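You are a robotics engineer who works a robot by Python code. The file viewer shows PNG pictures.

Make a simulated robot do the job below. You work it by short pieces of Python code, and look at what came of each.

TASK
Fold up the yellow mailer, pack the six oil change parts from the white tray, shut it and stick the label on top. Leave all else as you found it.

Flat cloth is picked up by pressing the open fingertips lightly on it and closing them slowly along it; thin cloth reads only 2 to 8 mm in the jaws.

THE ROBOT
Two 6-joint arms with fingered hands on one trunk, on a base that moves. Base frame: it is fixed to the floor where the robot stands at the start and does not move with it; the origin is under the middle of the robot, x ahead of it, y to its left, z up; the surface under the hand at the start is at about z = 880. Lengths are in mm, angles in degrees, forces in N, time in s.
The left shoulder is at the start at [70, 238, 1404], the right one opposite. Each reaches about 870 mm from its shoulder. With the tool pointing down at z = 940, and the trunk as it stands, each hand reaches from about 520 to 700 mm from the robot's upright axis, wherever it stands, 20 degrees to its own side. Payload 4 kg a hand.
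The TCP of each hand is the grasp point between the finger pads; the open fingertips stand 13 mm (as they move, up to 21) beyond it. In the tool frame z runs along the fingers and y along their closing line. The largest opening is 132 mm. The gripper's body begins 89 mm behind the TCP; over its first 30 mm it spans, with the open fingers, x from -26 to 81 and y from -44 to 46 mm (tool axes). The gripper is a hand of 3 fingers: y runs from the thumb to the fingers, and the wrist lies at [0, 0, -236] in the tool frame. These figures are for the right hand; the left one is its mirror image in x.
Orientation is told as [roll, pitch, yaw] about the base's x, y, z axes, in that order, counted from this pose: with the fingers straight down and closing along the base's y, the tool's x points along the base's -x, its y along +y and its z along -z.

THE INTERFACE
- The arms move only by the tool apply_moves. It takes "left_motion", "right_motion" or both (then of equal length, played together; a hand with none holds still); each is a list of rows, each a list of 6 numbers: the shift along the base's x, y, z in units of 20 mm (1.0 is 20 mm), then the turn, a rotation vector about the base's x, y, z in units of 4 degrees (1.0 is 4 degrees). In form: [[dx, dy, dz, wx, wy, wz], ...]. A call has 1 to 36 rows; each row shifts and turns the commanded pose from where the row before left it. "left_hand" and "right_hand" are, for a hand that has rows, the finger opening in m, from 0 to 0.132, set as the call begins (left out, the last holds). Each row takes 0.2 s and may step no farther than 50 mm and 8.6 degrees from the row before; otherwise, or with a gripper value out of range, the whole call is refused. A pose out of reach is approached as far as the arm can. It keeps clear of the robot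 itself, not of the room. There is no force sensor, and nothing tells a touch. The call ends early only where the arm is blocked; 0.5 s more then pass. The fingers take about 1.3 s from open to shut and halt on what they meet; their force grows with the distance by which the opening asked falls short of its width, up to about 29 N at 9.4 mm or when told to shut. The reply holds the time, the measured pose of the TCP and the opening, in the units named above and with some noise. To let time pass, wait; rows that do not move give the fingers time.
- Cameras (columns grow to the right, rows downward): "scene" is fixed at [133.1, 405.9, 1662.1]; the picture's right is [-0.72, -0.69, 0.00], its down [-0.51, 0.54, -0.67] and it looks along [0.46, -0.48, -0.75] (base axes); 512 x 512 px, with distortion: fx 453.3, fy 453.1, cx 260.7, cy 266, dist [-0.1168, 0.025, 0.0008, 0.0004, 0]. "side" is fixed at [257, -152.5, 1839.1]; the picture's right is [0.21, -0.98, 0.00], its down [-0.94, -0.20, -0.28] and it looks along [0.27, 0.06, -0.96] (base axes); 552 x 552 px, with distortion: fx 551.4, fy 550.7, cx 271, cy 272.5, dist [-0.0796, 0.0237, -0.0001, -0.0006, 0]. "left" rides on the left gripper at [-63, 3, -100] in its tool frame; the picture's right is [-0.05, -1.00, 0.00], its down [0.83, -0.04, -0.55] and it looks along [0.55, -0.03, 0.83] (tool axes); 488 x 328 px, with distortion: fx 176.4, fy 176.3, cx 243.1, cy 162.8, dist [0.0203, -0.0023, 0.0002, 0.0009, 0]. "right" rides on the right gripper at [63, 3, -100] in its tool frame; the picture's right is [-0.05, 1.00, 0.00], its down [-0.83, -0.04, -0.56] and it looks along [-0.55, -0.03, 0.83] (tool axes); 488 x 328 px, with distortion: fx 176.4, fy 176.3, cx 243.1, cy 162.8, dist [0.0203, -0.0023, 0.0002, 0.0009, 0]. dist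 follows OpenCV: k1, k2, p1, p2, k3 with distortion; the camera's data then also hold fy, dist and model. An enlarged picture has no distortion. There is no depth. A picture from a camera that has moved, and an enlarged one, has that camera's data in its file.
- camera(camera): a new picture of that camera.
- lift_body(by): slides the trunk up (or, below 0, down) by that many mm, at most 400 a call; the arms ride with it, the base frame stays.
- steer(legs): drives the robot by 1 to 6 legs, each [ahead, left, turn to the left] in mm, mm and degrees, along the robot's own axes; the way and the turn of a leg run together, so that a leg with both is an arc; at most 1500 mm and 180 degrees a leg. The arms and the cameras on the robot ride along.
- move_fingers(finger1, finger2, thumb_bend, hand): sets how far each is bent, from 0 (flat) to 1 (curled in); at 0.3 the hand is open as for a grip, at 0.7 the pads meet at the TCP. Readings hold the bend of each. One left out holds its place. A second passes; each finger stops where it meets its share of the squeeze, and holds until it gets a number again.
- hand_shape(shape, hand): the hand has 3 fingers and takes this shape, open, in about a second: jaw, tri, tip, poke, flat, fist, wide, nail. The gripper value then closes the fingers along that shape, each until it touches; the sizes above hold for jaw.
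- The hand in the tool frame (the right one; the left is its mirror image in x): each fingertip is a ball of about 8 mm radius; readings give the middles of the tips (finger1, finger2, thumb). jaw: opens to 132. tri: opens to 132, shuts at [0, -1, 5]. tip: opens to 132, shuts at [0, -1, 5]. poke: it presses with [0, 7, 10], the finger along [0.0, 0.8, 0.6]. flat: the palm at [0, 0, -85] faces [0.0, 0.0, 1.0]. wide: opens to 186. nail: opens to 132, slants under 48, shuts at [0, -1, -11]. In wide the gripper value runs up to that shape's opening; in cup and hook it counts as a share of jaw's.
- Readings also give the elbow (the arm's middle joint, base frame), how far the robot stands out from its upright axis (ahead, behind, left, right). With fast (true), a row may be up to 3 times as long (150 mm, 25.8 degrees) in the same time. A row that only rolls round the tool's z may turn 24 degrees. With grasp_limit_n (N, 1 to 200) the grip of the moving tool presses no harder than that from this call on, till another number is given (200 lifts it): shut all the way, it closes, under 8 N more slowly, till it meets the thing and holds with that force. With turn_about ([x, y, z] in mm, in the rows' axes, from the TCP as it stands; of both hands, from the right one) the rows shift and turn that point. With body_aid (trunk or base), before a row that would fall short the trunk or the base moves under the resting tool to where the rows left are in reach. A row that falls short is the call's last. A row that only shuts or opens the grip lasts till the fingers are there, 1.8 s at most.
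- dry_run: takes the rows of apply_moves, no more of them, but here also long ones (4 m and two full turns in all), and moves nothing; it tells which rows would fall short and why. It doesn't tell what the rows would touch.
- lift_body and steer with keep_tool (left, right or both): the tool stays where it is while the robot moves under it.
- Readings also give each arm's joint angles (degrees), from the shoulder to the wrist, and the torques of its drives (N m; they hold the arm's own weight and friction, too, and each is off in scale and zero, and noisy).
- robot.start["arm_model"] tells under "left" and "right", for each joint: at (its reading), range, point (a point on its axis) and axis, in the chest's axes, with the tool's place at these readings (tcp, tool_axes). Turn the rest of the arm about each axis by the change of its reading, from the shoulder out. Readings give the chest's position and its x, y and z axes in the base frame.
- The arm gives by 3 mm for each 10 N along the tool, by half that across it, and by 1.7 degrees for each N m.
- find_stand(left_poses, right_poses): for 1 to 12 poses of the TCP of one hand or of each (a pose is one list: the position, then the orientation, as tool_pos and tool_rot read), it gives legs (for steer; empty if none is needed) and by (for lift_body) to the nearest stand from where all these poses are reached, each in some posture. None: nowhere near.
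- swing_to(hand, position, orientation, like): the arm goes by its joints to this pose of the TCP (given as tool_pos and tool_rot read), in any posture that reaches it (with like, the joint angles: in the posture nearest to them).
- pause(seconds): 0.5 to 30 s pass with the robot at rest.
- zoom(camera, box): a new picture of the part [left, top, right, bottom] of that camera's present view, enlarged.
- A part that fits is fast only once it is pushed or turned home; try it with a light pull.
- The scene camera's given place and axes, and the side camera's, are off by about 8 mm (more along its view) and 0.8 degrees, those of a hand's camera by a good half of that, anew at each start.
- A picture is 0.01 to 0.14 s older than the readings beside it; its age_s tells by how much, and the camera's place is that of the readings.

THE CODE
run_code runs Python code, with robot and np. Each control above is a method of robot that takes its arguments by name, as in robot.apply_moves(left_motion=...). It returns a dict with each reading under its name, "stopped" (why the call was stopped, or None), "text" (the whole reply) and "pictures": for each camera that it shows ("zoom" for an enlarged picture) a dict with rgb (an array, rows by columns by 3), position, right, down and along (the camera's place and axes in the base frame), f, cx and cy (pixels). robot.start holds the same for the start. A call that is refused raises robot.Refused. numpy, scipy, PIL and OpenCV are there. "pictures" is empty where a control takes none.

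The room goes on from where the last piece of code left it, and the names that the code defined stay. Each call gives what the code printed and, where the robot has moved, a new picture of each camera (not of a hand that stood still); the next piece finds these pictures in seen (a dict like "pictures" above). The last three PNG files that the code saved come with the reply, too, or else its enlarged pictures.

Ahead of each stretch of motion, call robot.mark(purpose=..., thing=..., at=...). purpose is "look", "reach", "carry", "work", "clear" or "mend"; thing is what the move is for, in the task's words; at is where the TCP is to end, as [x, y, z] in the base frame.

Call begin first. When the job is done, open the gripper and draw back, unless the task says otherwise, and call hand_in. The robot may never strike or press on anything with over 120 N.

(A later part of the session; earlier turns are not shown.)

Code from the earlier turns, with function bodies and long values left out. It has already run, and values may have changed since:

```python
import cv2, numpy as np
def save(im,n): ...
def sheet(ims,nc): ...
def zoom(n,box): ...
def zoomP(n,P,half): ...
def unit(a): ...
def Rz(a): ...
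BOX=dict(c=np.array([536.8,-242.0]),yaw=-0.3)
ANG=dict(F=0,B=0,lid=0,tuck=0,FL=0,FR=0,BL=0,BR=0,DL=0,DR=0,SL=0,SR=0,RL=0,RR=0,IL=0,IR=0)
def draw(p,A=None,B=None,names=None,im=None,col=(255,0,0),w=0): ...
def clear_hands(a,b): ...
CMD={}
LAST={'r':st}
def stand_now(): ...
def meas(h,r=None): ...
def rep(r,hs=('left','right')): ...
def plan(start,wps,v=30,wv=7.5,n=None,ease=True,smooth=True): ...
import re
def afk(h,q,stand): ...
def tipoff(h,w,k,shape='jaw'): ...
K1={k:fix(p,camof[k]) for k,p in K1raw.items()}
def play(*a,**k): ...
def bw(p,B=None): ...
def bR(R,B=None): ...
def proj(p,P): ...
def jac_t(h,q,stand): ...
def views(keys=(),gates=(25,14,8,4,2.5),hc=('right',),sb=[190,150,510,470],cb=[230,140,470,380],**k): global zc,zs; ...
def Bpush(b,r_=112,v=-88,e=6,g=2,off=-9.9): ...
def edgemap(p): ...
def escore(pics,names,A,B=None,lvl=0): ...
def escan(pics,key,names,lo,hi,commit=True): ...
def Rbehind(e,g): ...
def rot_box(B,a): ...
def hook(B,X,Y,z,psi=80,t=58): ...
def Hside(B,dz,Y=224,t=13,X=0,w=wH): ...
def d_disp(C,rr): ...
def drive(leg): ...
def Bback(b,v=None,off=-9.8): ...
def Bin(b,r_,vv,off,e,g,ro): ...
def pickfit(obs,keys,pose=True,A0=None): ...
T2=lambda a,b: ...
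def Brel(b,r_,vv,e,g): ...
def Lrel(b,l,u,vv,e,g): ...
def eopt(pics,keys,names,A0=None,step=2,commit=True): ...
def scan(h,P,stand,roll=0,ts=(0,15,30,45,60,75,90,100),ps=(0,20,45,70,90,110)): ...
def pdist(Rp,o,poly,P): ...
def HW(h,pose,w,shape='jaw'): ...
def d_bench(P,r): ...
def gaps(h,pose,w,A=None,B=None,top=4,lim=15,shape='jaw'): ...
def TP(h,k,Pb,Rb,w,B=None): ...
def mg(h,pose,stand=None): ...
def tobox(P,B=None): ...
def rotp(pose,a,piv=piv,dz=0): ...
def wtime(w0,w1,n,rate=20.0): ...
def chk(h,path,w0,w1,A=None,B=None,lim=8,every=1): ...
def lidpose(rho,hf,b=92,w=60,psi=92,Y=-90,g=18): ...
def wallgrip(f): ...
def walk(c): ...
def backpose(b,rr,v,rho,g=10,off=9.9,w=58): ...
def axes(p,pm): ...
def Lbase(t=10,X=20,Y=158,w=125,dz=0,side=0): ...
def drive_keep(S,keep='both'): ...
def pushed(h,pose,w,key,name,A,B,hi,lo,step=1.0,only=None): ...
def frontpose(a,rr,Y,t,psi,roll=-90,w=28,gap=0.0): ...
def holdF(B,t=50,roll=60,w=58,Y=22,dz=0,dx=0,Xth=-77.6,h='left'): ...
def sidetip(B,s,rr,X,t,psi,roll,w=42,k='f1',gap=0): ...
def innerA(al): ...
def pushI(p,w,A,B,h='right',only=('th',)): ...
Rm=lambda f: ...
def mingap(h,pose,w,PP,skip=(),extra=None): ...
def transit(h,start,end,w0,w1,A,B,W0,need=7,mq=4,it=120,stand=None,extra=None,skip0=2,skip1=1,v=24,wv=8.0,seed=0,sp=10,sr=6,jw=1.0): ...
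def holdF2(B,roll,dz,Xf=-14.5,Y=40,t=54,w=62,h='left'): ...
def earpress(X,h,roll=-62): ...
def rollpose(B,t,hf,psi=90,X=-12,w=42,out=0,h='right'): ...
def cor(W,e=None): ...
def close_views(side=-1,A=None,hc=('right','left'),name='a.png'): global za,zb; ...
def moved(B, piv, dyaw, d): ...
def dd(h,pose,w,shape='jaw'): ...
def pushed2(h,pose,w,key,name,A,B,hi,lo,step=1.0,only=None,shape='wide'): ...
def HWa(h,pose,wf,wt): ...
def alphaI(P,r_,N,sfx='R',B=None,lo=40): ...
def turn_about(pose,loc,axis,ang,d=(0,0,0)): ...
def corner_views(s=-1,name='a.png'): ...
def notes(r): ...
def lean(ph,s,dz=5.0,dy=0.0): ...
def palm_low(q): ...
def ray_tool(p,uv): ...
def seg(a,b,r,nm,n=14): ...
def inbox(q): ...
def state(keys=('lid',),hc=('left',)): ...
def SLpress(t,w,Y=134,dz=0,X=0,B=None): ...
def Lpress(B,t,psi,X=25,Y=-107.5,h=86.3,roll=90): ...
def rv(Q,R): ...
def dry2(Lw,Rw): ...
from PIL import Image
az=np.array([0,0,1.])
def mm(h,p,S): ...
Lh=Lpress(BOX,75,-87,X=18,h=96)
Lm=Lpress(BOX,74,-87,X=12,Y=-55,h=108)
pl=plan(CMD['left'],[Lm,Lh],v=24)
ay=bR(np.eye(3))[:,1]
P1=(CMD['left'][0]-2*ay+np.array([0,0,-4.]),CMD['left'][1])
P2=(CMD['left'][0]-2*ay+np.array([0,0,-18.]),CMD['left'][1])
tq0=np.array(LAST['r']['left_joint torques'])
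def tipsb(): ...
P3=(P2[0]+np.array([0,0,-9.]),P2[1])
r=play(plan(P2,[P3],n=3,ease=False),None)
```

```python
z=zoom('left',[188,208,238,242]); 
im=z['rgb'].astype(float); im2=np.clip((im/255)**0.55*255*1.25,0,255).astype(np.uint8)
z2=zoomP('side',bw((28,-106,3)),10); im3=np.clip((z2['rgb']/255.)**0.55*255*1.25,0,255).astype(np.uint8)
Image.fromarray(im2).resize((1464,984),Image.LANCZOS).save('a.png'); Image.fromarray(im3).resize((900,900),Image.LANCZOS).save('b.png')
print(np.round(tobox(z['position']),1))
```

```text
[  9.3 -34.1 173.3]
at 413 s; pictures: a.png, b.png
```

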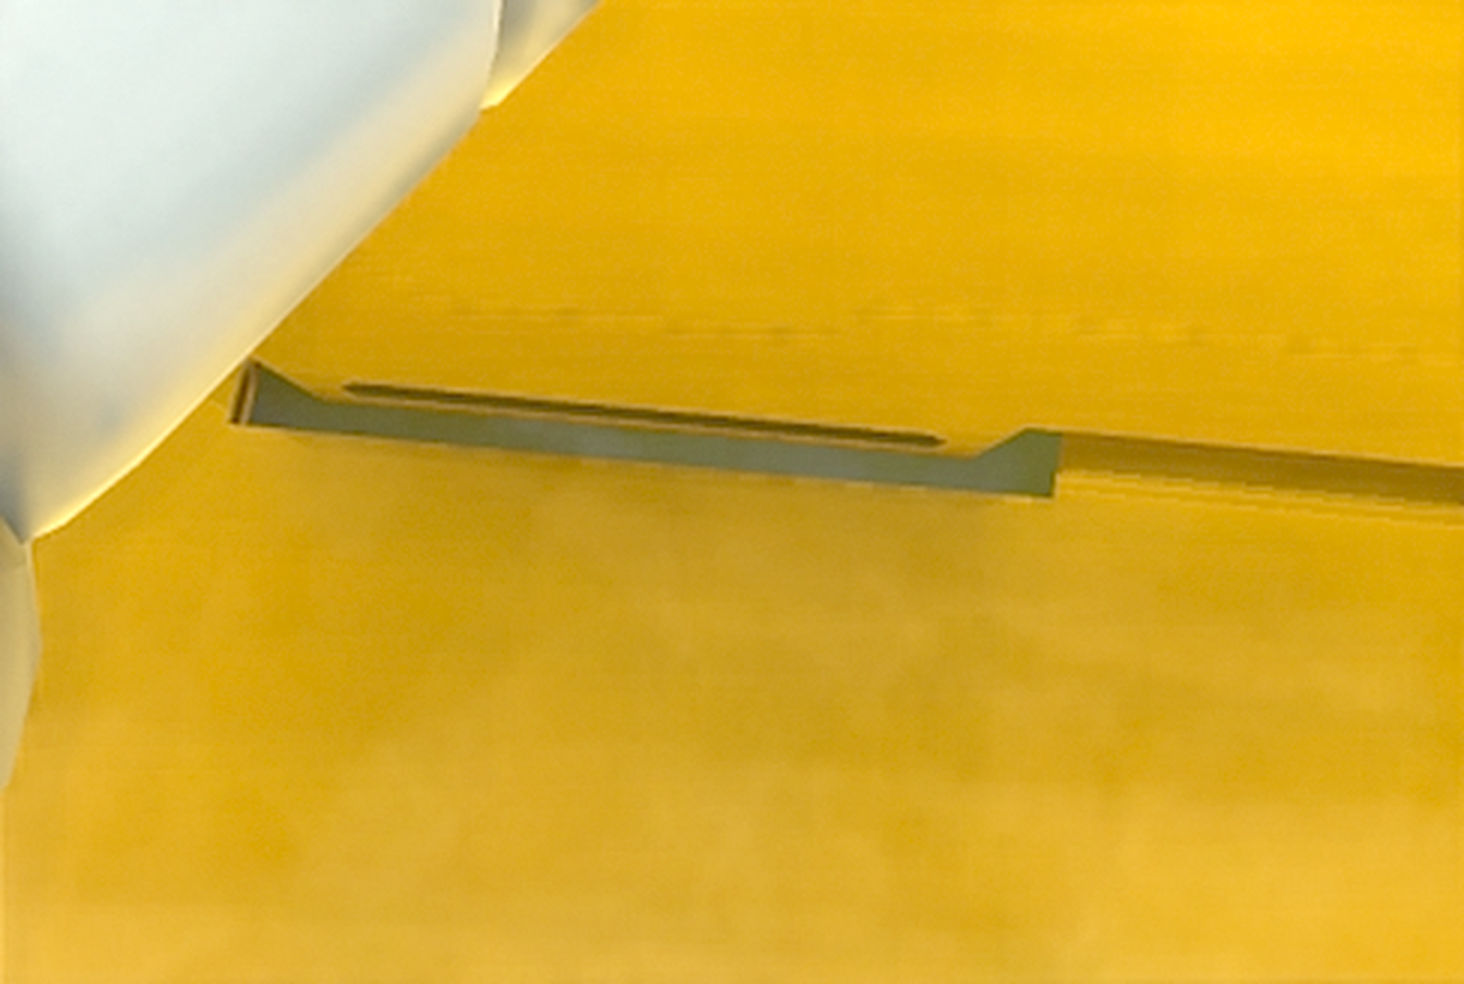

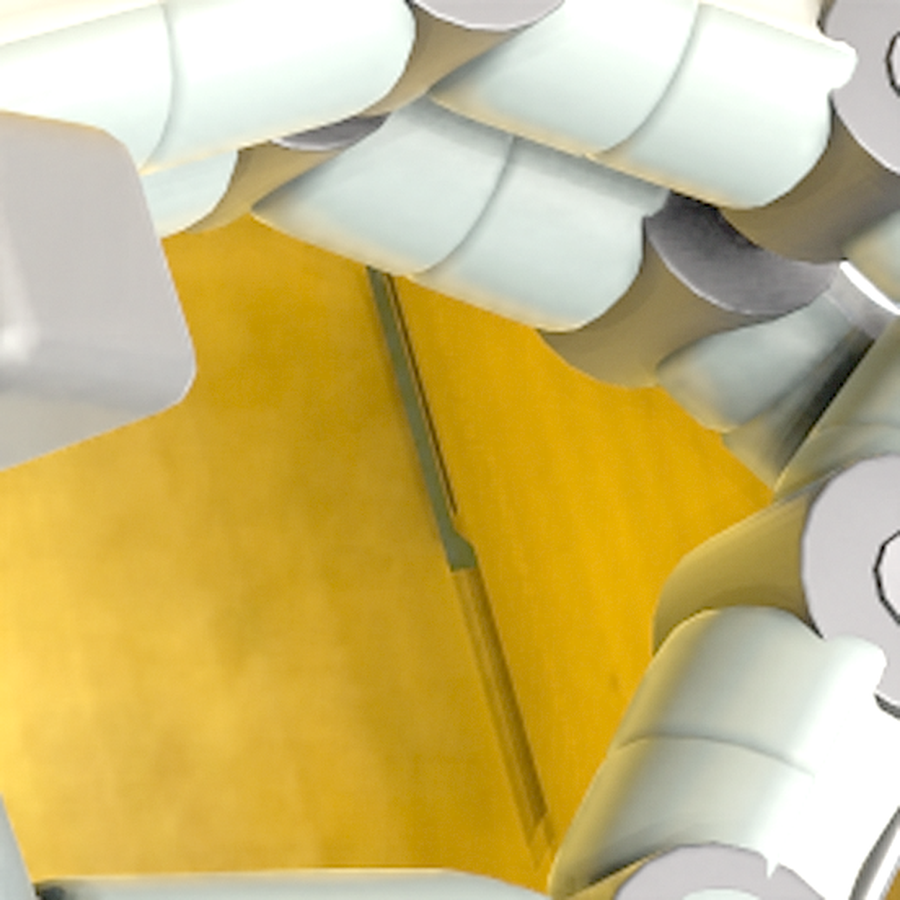

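```python
import linecache
ks=[k for k in linecache.cache if not k.startswith('/')]
print(len(ks),ks[:3],ks[-3:])
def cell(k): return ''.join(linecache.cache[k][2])
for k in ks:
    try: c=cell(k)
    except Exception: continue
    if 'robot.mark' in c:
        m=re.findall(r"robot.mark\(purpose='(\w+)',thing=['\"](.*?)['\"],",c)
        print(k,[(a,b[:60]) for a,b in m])
```

```text
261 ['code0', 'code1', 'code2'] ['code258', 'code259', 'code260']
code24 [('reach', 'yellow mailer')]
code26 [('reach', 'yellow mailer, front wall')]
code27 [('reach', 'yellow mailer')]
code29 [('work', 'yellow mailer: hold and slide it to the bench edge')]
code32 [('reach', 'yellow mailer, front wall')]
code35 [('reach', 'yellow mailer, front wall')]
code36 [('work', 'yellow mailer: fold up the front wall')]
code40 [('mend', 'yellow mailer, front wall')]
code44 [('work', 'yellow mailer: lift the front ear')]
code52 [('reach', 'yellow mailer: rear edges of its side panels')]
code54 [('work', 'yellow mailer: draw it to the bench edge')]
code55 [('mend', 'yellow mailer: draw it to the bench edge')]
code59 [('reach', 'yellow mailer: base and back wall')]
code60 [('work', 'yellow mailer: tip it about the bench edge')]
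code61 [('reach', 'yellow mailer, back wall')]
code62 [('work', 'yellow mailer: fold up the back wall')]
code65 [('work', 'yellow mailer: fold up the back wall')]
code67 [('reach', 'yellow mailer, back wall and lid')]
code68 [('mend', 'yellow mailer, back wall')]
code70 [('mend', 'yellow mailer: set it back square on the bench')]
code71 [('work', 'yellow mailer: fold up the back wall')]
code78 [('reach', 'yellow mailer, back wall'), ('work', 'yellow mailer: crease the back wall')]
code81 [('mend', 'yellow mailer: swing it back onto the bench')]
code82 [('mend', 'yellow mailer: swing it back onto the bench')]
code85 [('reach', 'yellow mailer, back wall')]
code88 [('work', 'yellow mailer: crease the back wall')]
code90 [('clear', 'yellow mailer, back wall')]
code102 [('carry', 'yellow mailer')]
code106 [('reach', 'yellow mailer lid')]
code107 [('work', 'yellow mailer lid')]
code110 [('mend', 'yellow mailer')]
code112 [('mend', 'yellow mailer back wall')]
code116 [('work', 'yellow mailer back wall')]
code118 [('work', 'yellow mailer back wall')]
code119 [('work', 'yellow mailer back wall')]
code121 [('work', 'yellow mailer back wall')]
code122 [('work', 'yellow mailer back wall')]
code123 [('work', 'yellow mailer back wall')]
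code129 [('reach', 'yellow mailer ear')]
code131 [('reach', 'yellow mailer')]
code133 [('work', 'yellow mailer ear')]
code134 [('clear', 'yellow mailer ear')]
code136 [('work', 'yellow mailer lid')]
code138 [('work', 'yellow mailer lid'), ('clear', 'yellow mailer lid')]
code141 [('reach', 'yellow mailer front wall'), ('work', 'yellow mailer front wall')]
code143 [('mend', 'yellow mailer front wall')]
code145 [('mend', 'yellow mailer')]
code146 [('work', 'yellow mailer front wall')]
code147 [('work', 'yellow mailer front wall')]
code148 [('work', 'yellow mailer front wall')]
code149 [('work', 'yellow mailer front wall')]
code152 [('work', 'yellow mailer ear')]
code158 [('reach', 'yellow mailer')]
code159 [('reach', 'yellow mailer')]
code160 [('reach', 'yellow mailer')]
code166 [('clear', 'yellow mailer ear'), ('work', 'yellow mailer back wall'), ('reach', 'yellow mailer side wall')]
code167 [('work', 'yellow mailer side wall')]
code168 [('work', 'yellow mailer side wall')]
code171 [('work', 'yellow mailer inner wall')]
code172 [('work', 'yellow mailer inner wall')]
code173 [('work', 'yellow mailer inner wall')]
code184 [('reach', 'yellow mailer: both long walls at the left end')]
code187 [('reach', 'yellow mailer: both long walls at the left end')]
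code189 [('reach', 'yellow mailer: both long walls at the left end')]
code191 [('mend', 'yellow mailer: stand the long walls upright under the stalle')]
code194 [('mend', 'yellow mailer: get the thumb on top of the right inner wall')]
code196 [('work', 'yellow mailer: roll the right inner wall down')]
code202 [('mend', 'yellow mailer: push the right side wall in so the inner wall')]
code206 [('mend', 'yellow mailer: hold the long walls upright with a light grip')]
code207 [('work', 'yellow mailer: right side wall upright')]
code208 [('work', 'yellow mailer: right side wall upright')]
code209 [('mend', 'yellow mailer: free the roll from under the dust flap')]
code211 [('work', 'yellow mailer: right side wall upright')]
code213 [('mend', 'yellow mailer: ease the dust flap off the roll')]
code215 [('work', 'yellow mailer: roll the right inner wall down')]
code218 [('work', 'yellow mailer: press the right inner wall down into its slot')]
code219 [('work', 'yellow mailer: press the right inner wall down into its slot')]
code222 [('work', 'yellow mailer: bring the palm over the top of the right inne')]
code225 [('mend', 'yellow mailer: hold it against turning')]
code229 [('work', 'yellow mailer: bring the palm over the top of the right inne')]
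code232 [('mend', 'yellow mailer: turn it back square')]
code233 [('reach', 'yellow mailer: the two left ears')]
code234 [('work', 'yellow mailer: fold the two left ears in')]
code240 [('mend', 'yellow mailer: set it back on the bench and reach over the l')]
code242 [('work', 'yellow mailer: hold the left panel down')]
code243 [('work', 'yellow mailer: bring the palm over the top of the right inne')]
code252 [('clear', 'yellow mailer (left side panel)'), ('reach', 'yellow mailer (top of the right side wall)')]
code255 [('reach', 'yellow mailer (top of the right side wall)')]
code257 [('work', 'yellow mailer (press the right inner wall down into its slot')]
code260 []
at 413 s; pictures: none, as the robot has not moved
```

```python
robot.mark(purpose='clear',thing='yellow mailer (right inner wall)',at=[float(x) for x in CMD['right'][0]])
r=robot.move_fingers(thumb_bend=0.77,hand='right'); LAST['r']=r; print(notes(r),r['right_bend']); tipsb()
def bright(z,g=0.55,k=1.25): return np.clip((z['rgb']/255.)**g*255*k,0,255).astype(np.uint8)
z=zoom('left',[188,208,238,242]); z2=zoom('left',[180,160,320,255])
save(sheet([bright(z),bright(z2,0.7,1.1)],2),'a.png')
```

```text
[] [0.55, 0.51, 0.72]
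left [[10.7, -115.7, 99.5], [8.0, -108.0, 77.1], [9.2, -111.4, 89.5]]
right [[-3.6, -119.3, 30.9], [-22.0, -119.1, 14.9], [-10.2, -88.1, 29.8]]
at 417 s; pictures: scene, right, side, a.png
```

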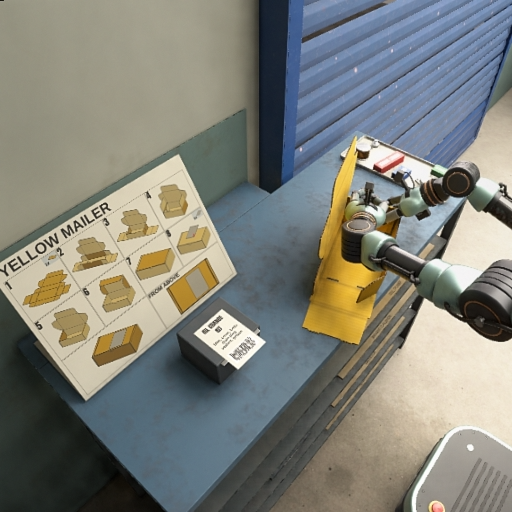

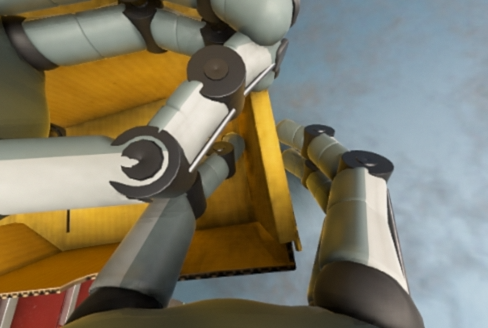

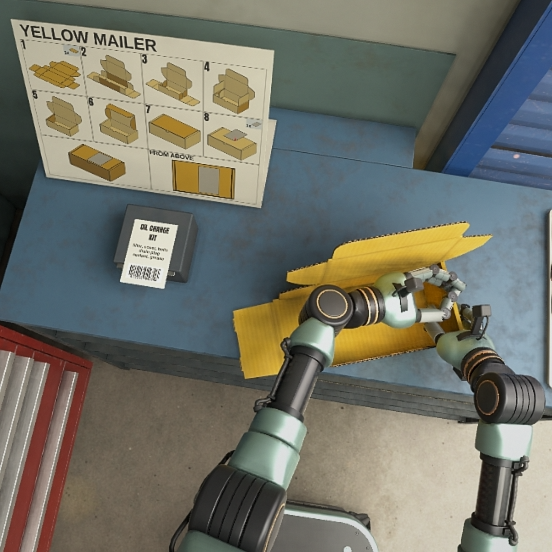

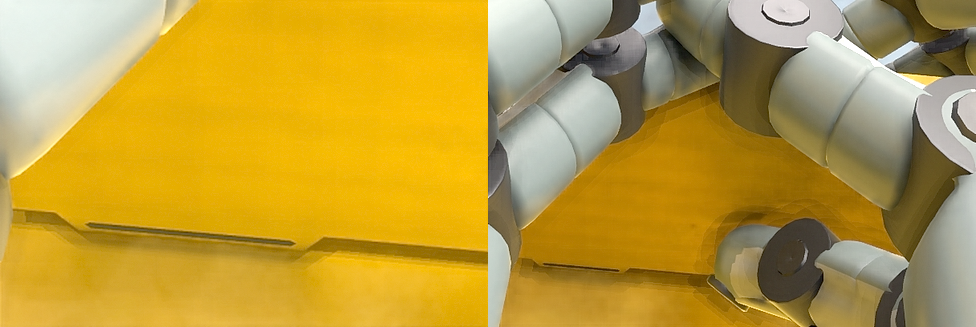

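```python
za_=zoom('right',[255,205,325,265]); zb_=zoom('right',[225,55,305,125]); zc_=zoomP('side',bw((62,-108,70)),14); zd_=zoom('left',[190,175,290,245])
save(sheet([bright(za_,0.8,1.1),bright(zb_,0.8,1.1),zc_['rgb'],bright(zd_,0.7,1.1)],2),'a.png')
Image.open('a.png').resize((1500,int(1500*Image.open('a.png').size[1]/Image.open('a.png').size[0])),Image.LANCZOS).save('a.png')
print(np.round(tobox(za_['position']),1), np.round(np.array(LAST['r']['left_joint torques'])-tq0,1))
```

```text
[ -44.1 -111.1  147.7] [-5.9  5.7  0.2 -4.6 -3.1  0.6 -0. ]
at 421 s; pictures: a.png
```

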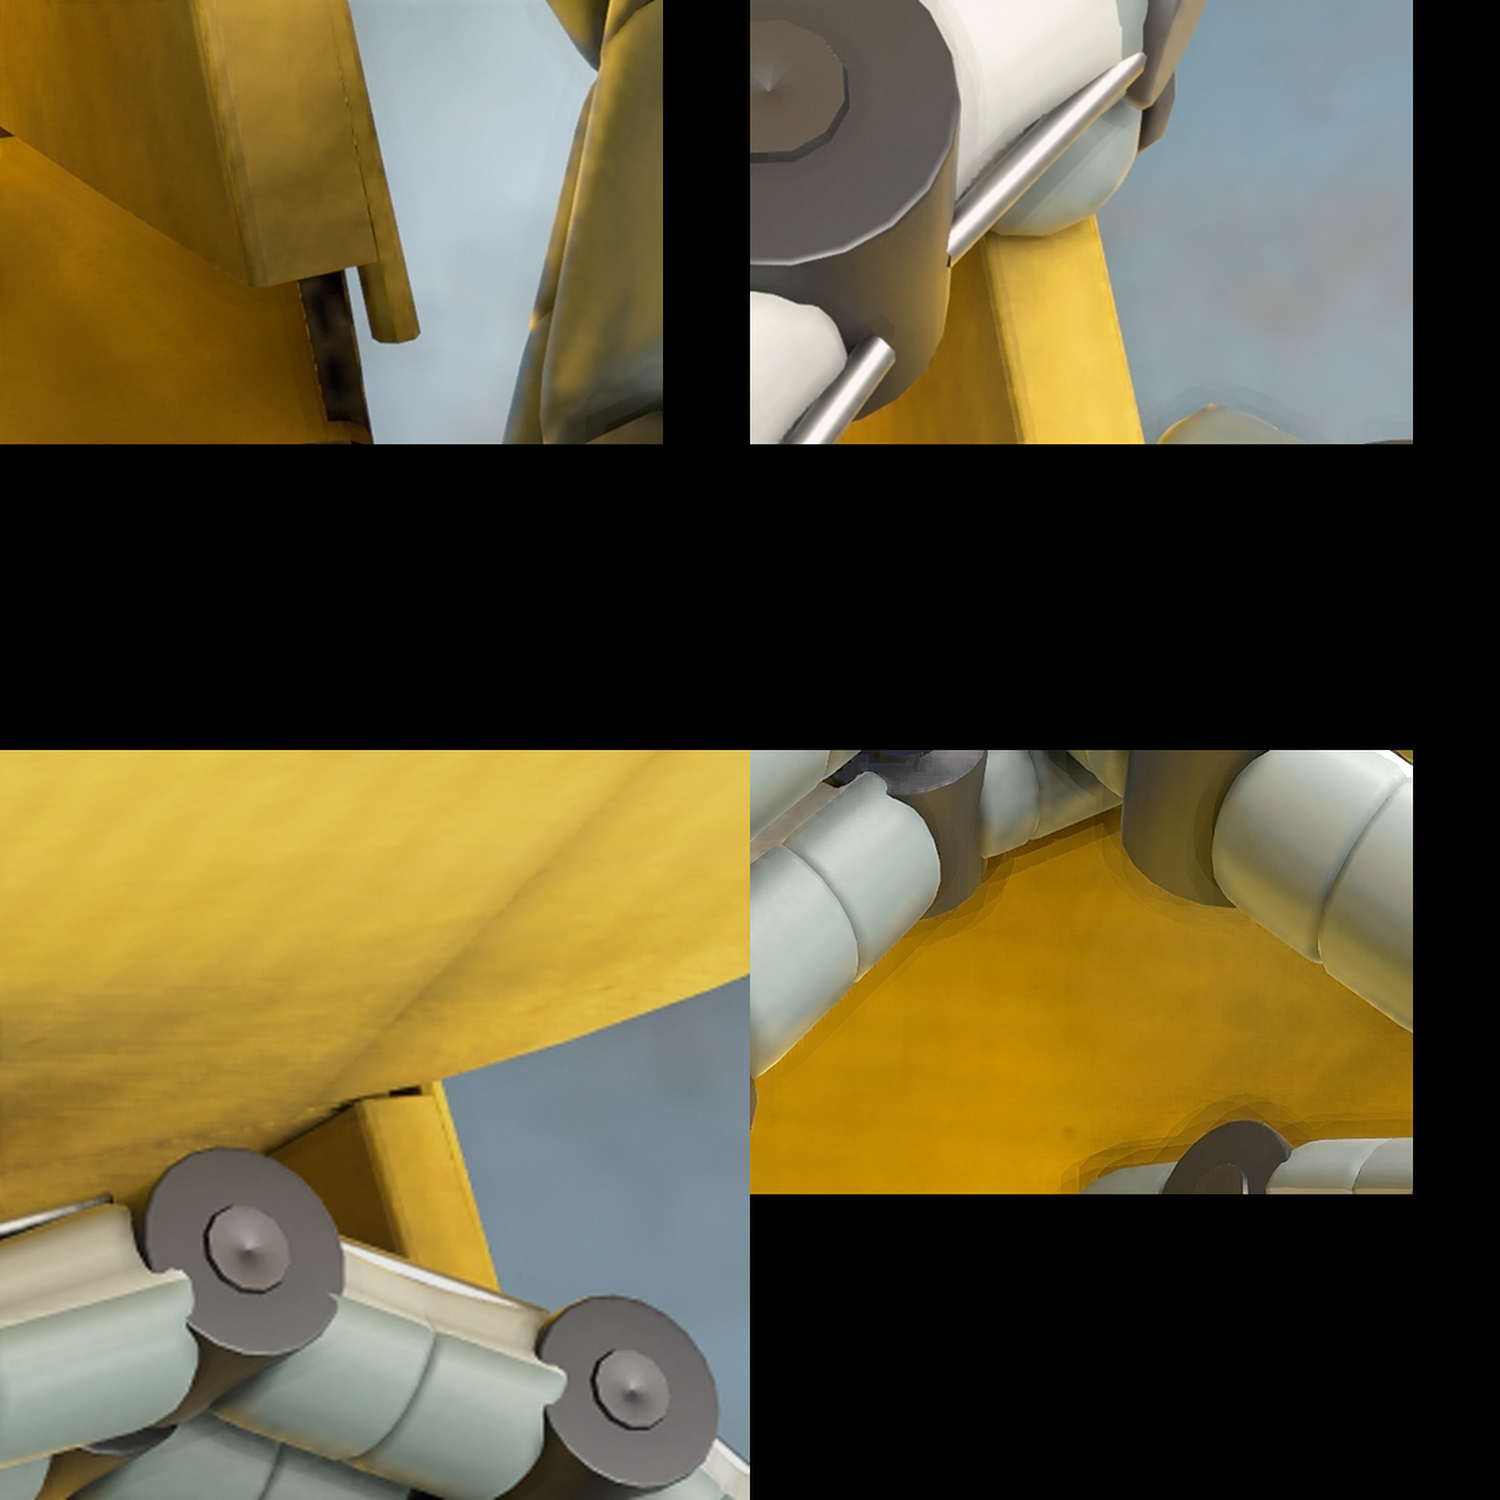

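```python
def rayb(z,u,v):
    d=z['along']+z['right']*(u-z['cx'])/z['f']+z['down']*(v-z['cy'])/z['f']
    return tobox(z['position']),Rz(-BOX['yaw'])@unit(np.array(d))
def onh(z,u,v,h):
    o,d=rayb(z,u,v); return o+d*(h-o[2])/d[2]
def onX(z,u,v,X):
    o,d=rayb(z,u,v); return o+d*(X-o[0])/d[0]
s=1104/1500
print(za_['rgb'].shape,zb_['rgb'].shape)
for nm,(u,v) in dict(outer_end=(375,262),inner_end=(262,286),outer_far=(341,0),wall_end=(400,340),wall_out=(420,335)).items(): print(nm,np.round(onh(za_,u*s,v*s,72),1))
p=onh(za_,375*s,262*s,72); print('inner end on same X',np.round(onX(za_,262*s,286*s,p[0]),1))
for nm,(u,v,h) in dict(roll_in=(985,240,73),roll_out=(1098,225,72),roll_in2=(1012,440,73),roll_out2=(1143,440,72),ballR=(1140,150,79),ballB=(1045,236,79)).items(): print(nm,np.round(onh(zb_,(u-750)*s,v*s,h),1))
pm=meas('left'); P_=pm[0]+pm[1]@np.array(LAST['r']['left_fingertips'][1]); print(proj(zb_,P_)/s+[750,0])
```

```text
(327, 488, 3) (327, 488, 3)
outer_end [ -64.8 -111.7   72. ]
inner_end [ -65.3 -105.6   72. ]
outer_far [ -51.3 -112.9   72. ]
wall_end [ -68.7 -112.1   72. ]
wall_out [ -68.6 -113.1   72. ]
inner end on same X [ -64.8 -105.8   73.8]
roll_in [   0.9 -105.6   73. ]
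roll_out [   0.2 -113.6   72. ]
roll_in2 [ -14.3 -104.7   73. ]
roll_out2 [ -16.2 -113.4   72. ]
ballR [   0.4 -117.    79. ]
ballB [  -3.6 -109.9   79. ]
[[989.56 108.03]]
at 421 s; pictures: none, as the robot has not moved
```

```python
def jac(h,q,S,loc=(0,0,0)):
    p0,R0_=afk(h,q,S); P0=p0+R0_@np.array(loc,float); J=[]
    for i in range(7):
        q2=np.array(q,float).copy(); q2[i]+=0.1; p,R=afk(h,q2,S); J.append((p+R@np.array(loc,float)-P0)/np.radians(0.1)/1000)
    return np.array(J)
def force(h,dt,loc=(0,0,0),r=None):
    r=r or LAST['r']; J=jac(h,np.array(r[h+'_joint angles']),stand_now(),loc); k=[0,1,3,4,5,6]
    F,res,_,_=np.linalg.lstsq(J[k],np.array(dt)[k],rcond=None); return np.round(F,1),np.round(J@F,1)
dt=np.array(LAST['r']['left_joint torques'])-tq0
print(dt,force('left',dt,(12,0,4)))
print(np.round(jac('left',np.array(LAST['r']['left_joint angles']),stand_now(),(12,0,4)),3))
rep(LAST['r'])
```

```text
[-5.91  5.68  0.21 -4.63 -3.1   0.55 -0.01] (array([ -0.4,   4.5, -10.3]), array([-6.5,  5.7,  0. , -4.2, -2. ,  0.8, -0. ]))
[[ 0.37  0.02  0.62]
 [ 0.24  0.73 -0.25]
 [ 0.    0.    0.  ]
 [ 0.23  0.04  0.41]
 [ 0.05 -0.04  0.18]
 [ 0.21  0.11 -0.04]
 [-0.01 -0.01  0.  ]]
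t 415.6 stopped None stand [-157.1 -309.     3.6  -74.4]
left [ 544.3 -400.8  969.9] w 0.1 q [ 49 -15  23  74 -51 -10]  err [ 1.39 -0.6   7.87] rot [-0.34  0.01 -0.23]
right [ 513.6 -386.7  913.9] w 16.3 q [ 18  -8  86   9 -64  82]  err [-0.43  4.45 -1.37] rot [ 0.39 -0.79  0.26]
at 421 s; pictures: none, as the robot has not moved
```

```python
robot.mark(purpose='work',thing='yellow mailer (press the right inner wall out against the ears)',at=[float(x) for x in CMD['right'][0]])
r=robot.move_fingers(thumb_bend=0.9,hand='right'); LAST['r']=r; print(notes(r),r['right_bend']); tipsb()
z=zoom('left',[188,208,238,242]); z2=zoom('left',[180,160,320,255])
save(sheet([bright(z),bright(z2,0.7,1.1)],2),'a.png')
for d in (8,14,20):
    print(d,dry2([(CMD['left'][0]+2*ay-az*d,CMD['left'][1])],[CMD['right']])[:200])
```

```text
[] [0.53, 0.49, 0.73]
left [[10.5, -116.0, 99.6], [8.7, -110.3, 77.7], [8.9, -111.7, 89.6]]
right [[-4.3, -119.1, 31.5], [-22.3, -118.9, 14.6], [-18.6, -98.6, 36.5]]
8 every row is in reach
left fingertips at the last pose, as now bent (base frame): [[544.0, -404.0, 964.0], [540.0, -399.0, 941.0], [541.0, -400.0, 953.0]]
right fingertips at the last pose, as now ben
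14 left hand would fall short: row 1 (row 1: the arm is stretched; short by 4.0 mm and 0.0 degrees; the last pose is in reach with the trunk moved by -50.0 mm; with body_aid the robot looks for a place f
20 left hand would fall short: row 1 (row 1: the arm is stretched; short by 10.0 mm and 0.0 degrees; the last pose is in reach with the trunk moved by -50.0 mm; with body_aid the robot looks for a place
at 425 s; pictures: scene, right, side, a.png
```

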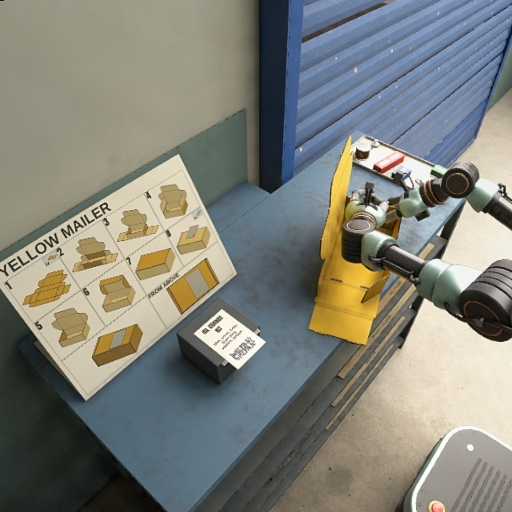

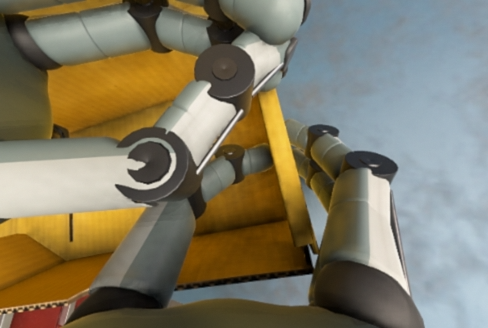

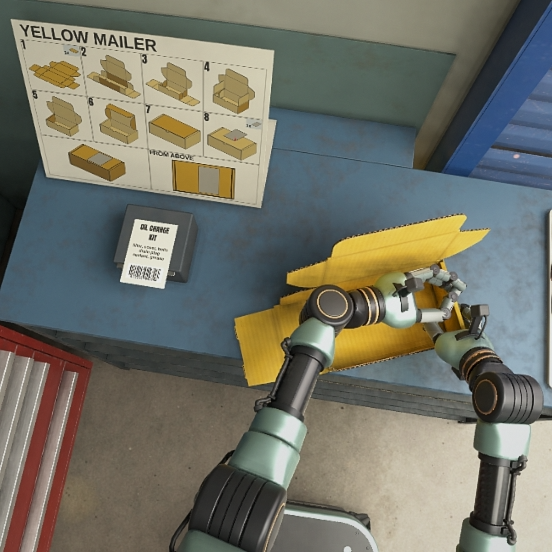

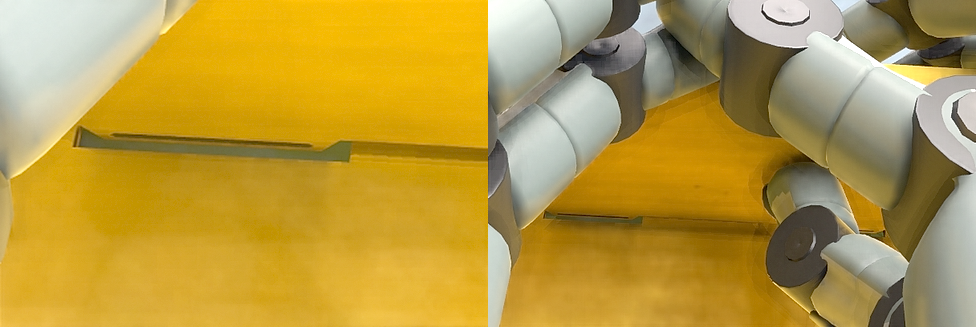

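```python
state(('lid',),hc=('right',))
tipsb()
zb_=zoom('right',[230,50,315,135]); za_=zoom('right',[260,200,340,270])
save(sheet([bright(zb_,0.8,1.1),bright(za_,0.8,1.1)],2),'b.png')
print(gaps('left',meas('left'),-16,top=5,lim=25))
```

```text
box [ 489.66 -303.89   25.26] {'lid': (-7.2, 10)} n 505 rms 1.27
left [[8, -117, 100], [6, -112, 78], [6, -113, 90]]
right [[-7, -120, 31], [-25, -119, 15], [-21, -99, 36]]
left [[7.8, -117.4, 99.6], [6.3, -111.7, 77.7], [6.4, -113.1, 89.6]]
right [[-7.1, -119.9, 31.5], [-25.0, -119.1, 14.6], [-20.6, -98.9, 36.5]]
[(-6.7, 'IR', 'f2tip', -2, 13), (-6.7, 'RR', 'f2tip', 9, 13), (-3.8, 'SR', 'f2tip', 75, 8), (9.4, 'BR', 'f2tip', 50, 78), (13.6, 'lid', 'palm', 35, -7)]
at 432 s; pictures: a.png, b.png
```

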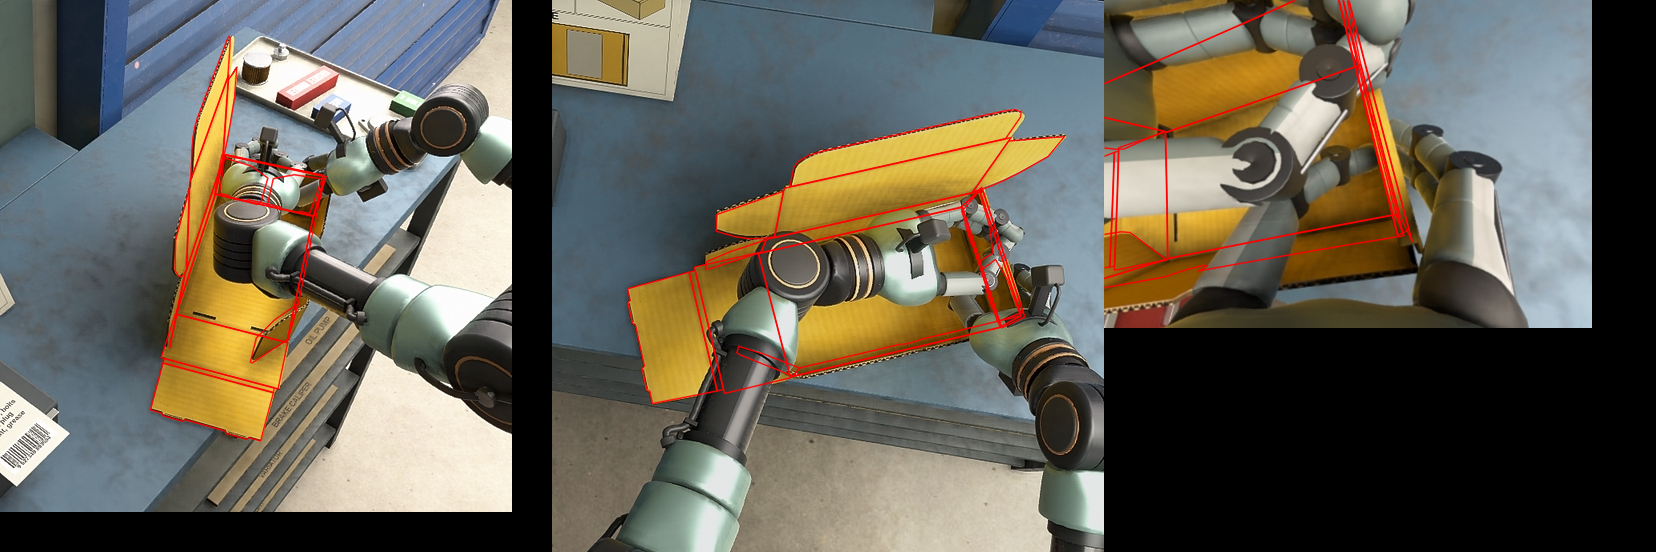

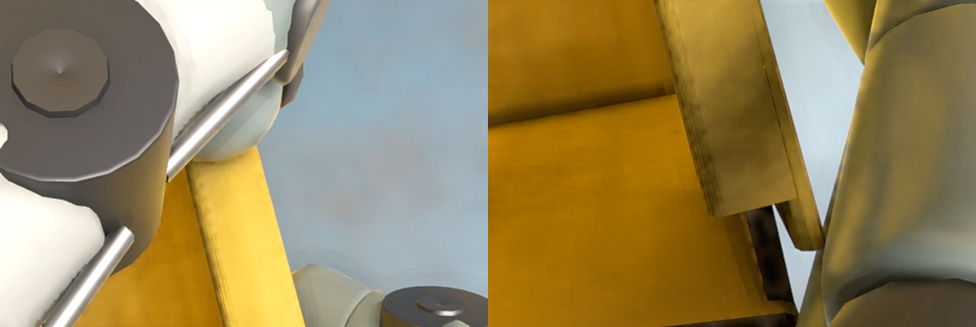

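```python
robot.mark(purpose='work',thing='yellow mailer (press the right inner wall down into its slots)',at=[float(x) for x in CMD['left'][0]-az*15])
s0=stand_now()
r=robot.lift_body(by=-15,keep_tool='right'); LAST['r']=r
CMD['left']=(CMD['left'][0]+az*(stand_now()[3]-s0[3]),CMD['left'][1]); rep(r); print(notes(r)); tipsb()
dt=np.array(r['left_joint torques'])-tq0; print(dt,force('left',dt,(12,0,4)))
z=zoom('left',[188,208,238,242]); za_=zoom('right',[260,200,340,270]); zb_=zoom('right',[230,50,315,135])
save(sheet([bright(z),bright(za_,0.8,1.1),bright(zb_,0.8,1.1)],3),'a.png')
```

```text
t 433.3 stopped None stand [-157.1 -309.     3.6  -88.7]
left [ 547.3 -402.3  969.5] w 0.1 q [ 50 -16  23  74 -51  -9]  err [ 4.39 -2.1  20.87] rot [-1.09 -0.74  0.02]
right [ 512.4 -385.5  913.8] w 11.2 q [ 19  -8  87   8 -66  82]  err [-1.63  5.65 -1.47] rot [ 0.24 -0.8   0.33]
[]
left [[10.1, -119.6, 99.2], [7.5, -111.6, 76.6], [8.8, -115.4, 89.2]]
right [[-8.1, -121.1, 30.4], [-26.0, -120.4, 13.5], [-23.1, -101.0, 35.8]]
[-15.43  13.33   0.47 -12.13  -7.67   1.56  -0.13] (array([  1.3,   8.4, -27.9]), array([-16.8,  13.3,   0. , -11. ,  -5.2,   2.3,  -0.1]))
at 435 s; pictures: scene, side, a.png
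```

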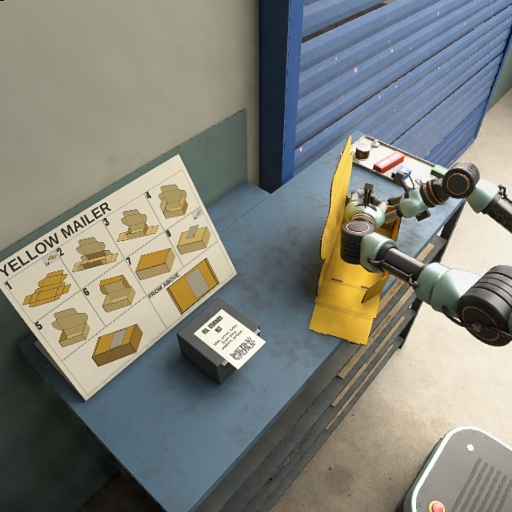

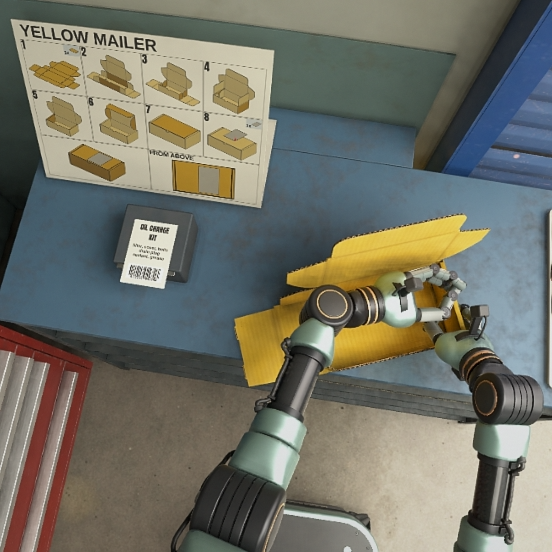

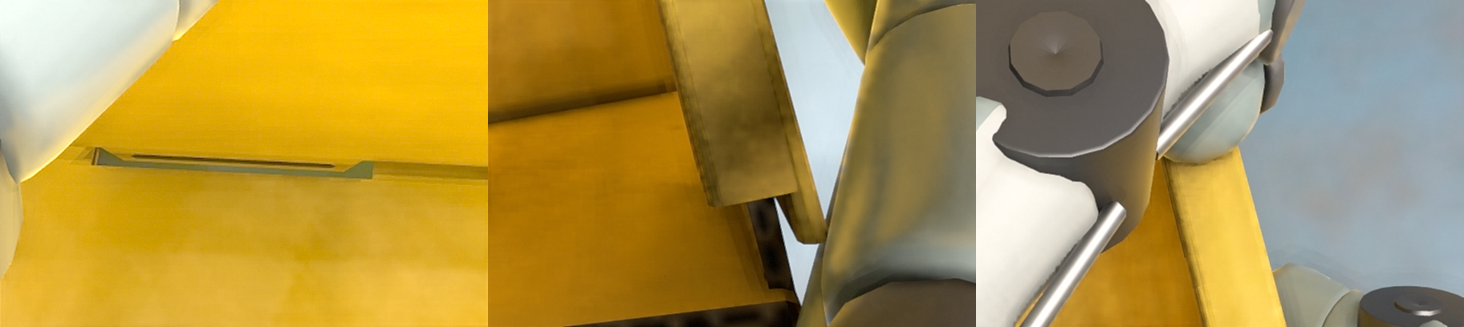

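```python
z=zoom('left',[192,215,234,243]); za_=zoom('right',[280,220,335,257])
Image.fromarray(bright(z)).resize((1464,984),Image.LANCZOS).save('a.png'); Image.fromarray(bright(za_,0.7,1.2)).resize((1464,984),Image.LANCZOS).save('b.png')
print(z['rgb'].shape,za_['rgb'].shape,np.round(tobox(z['position']),1),np.round(tobox(za_['position']),1))
```

```text
(327, 488, 3) (327, 488, 3) [ 10.1 -35.3 170. ] [ -45.8 -108.1  146.9]
at 438 s; pictures: a.png, b.png
```

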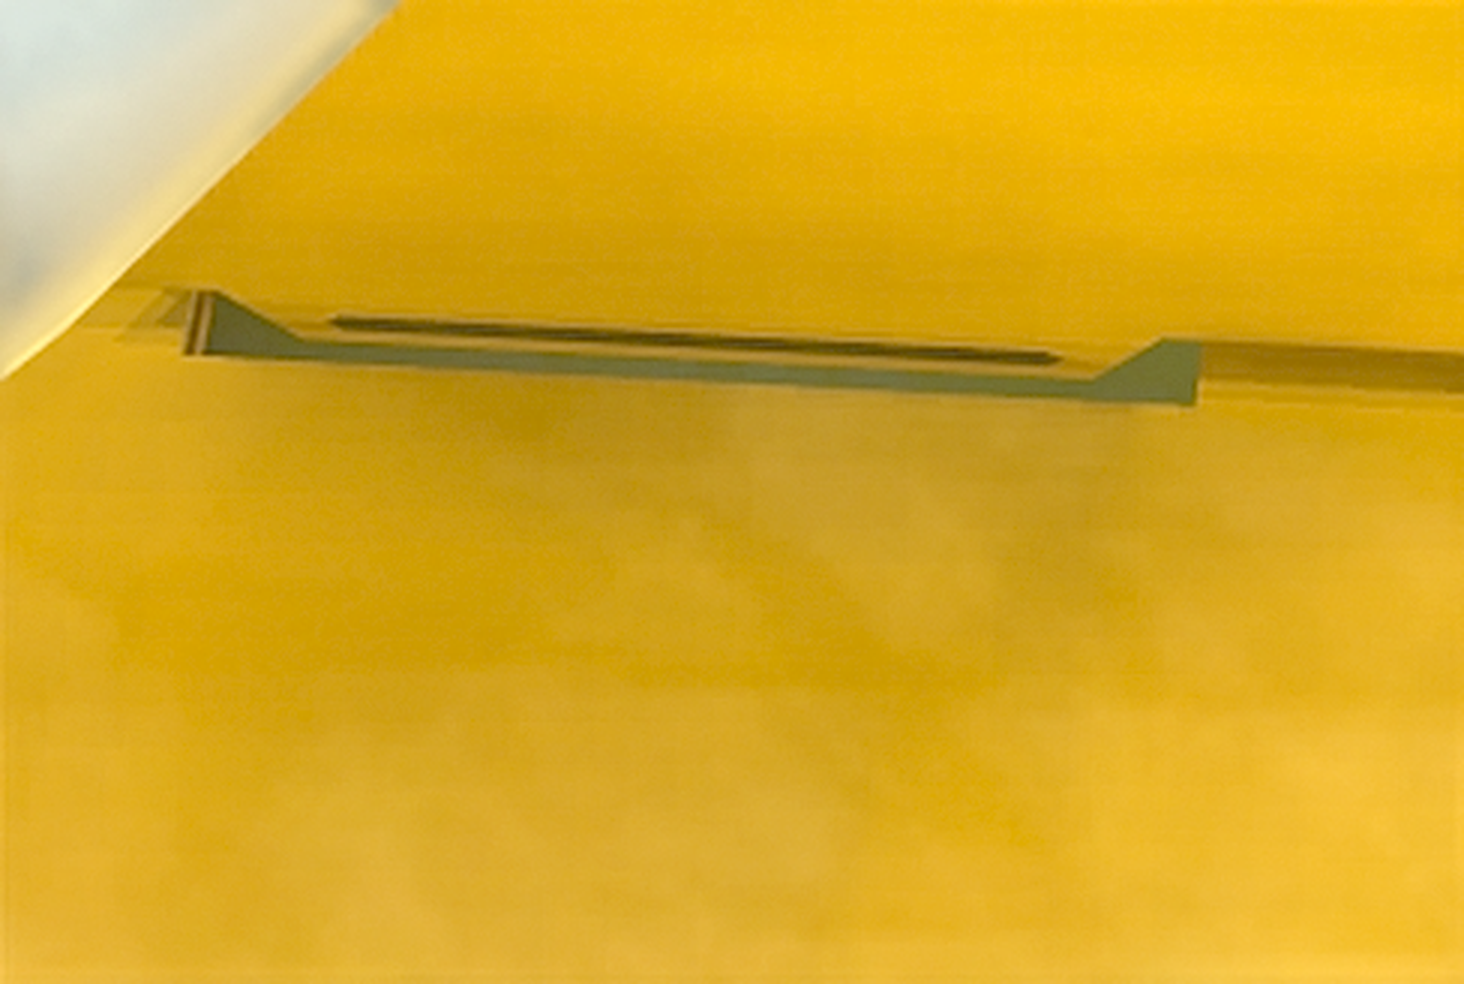

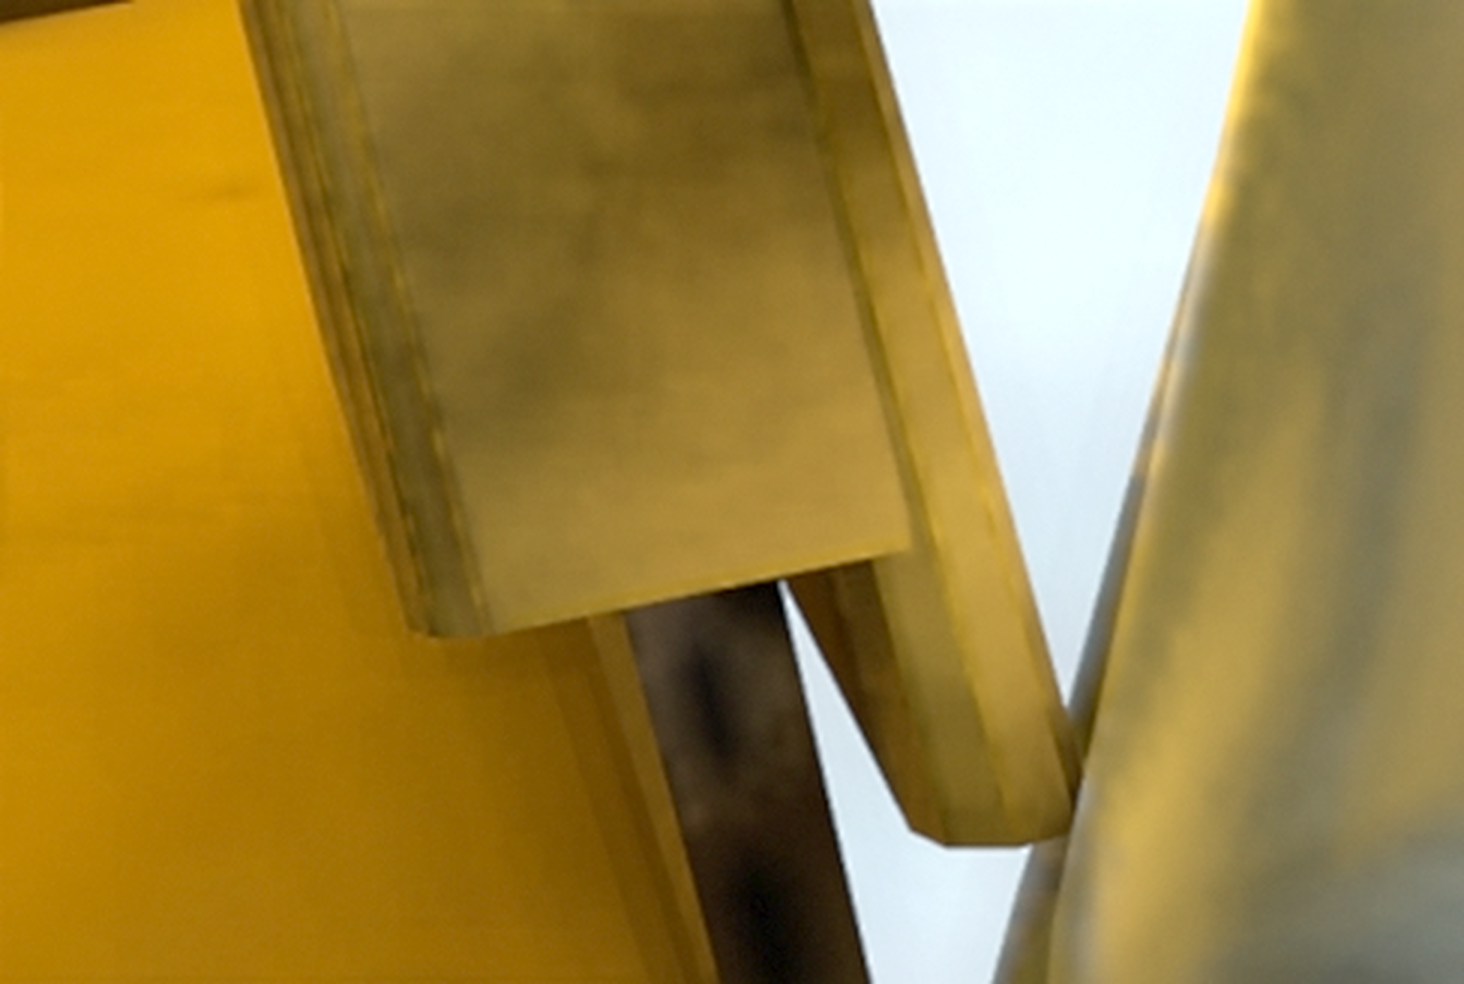

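```python
def rollang(z,pts_end,pts_long,s=1/3.,h=72):
    # pts_end: outer and inner point on the roll's end edge; pts_long: two points on a long edge (gives the X direction)
    a=onh(z,pts_long[0][0]*s,pts_long[0][1]*s,h); b=onh(z,pts_long[1][0]*s,pts_long[1][1]*s,h); ex=unit(a-b)
    p=onh(z,pts_end[0][0]*s,pts_end[0][1]*s,h); o,d=rayb(z,pts_end[1][0]*s,pts_end[1][1]*s); q=o+d*((p-o)@ex)/(d@ex)
    return np.round(ex,3),np.round(p,1),np.round(q,1),round(float(np.degrees(np.arcsin((q-p)[2]/np.linalg.norm(q-p)))),1)
print(rollang(za_,[(905,548),(490,634)],[(782,0),(910,530)]))
print(rollang(za_,[(905,548),(490,634)],[(337,0),(488,625)]))
for nm,(u,v,h) in dict(ear_in=(625,612,68),ear_out=(780,582,68),ear_in2=(718,980,67),ear_out2=(872,980,67),wall_in=(875,560,70.7),wall_out=(1022,545,70.7),inner_in=(408,625,72)).items(): print(nm,np.round(onh(za_,u/3,v/3,h),1))
```

```text
(array([ 1.  , -0.03,  0.  ]), array([ -67.2, -114.7,   72. ]), array([ -67. , -108.7,   73.5]), 14.2)
(array([ 1.  , -0.01,  0.  ]), array([ -67.2, -114.7,   72. ]), array([ -67.1, -108.7,   73.2]), 11.2)
ear_in [ -68.6 -110.8   68. ]
ear_out [ -68.5 -113.1   68. ]
ear_in2 [ -74.2 -110.8   67. ]
ear_out2 [ -74.5 -113.    67. ]
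wall_in [ -67.6 -114.3   70.7]
wall_out [ -67.8 -116.4   70.7]
inner_in [ -67.2 -107.6   72. ]
at 438 s; pictures: none, as the robot has not moved
```

```python
ANG.update(F=82,RR=78,IR=102)
zr=zoom('right',[150,170,350,305])
views(('lid','B'),hc=('right',),sb=[190,170,510,450],cb=[250,120,470,380],commit=False)
zc1=zoomP('side',bw((66,-105,70)),16); zc2=zoomP('scene',bw((66,-105,70)),16); zc3=zoomP('side',bw((-66,60,50)),50)
save(sheet([draw(zr),zc1['rgb'],zc2['rgb'],draw(zc3)],2),'b.png')
print(gaps('right',meas('right'),25,top=8,lim=40))
```

```text
box [ 488.66 -304.61   25.1 ] {'lid': (-3.5, 10), 'B': (89.2, 2)} n 649 rms 1.02
[(-9.8, 'IR', 'f1tip', 38, -6), (-9.1, 'SR', 'f1tip', 36, -11), (-8.9, 'FR', 'f2tip', 36, -18), (-4.9, 'F', 'f2', 67, 119), (0.6, 'BR', 'f1tip', 71, 35), (0.7, 'RR', 'f2', -8, -70), (7.0, 'base', 'f2tip', -23, -100), (9.6, 'bench', 'f2tip')]
at 444 s; pictures: a.png, b.png
```

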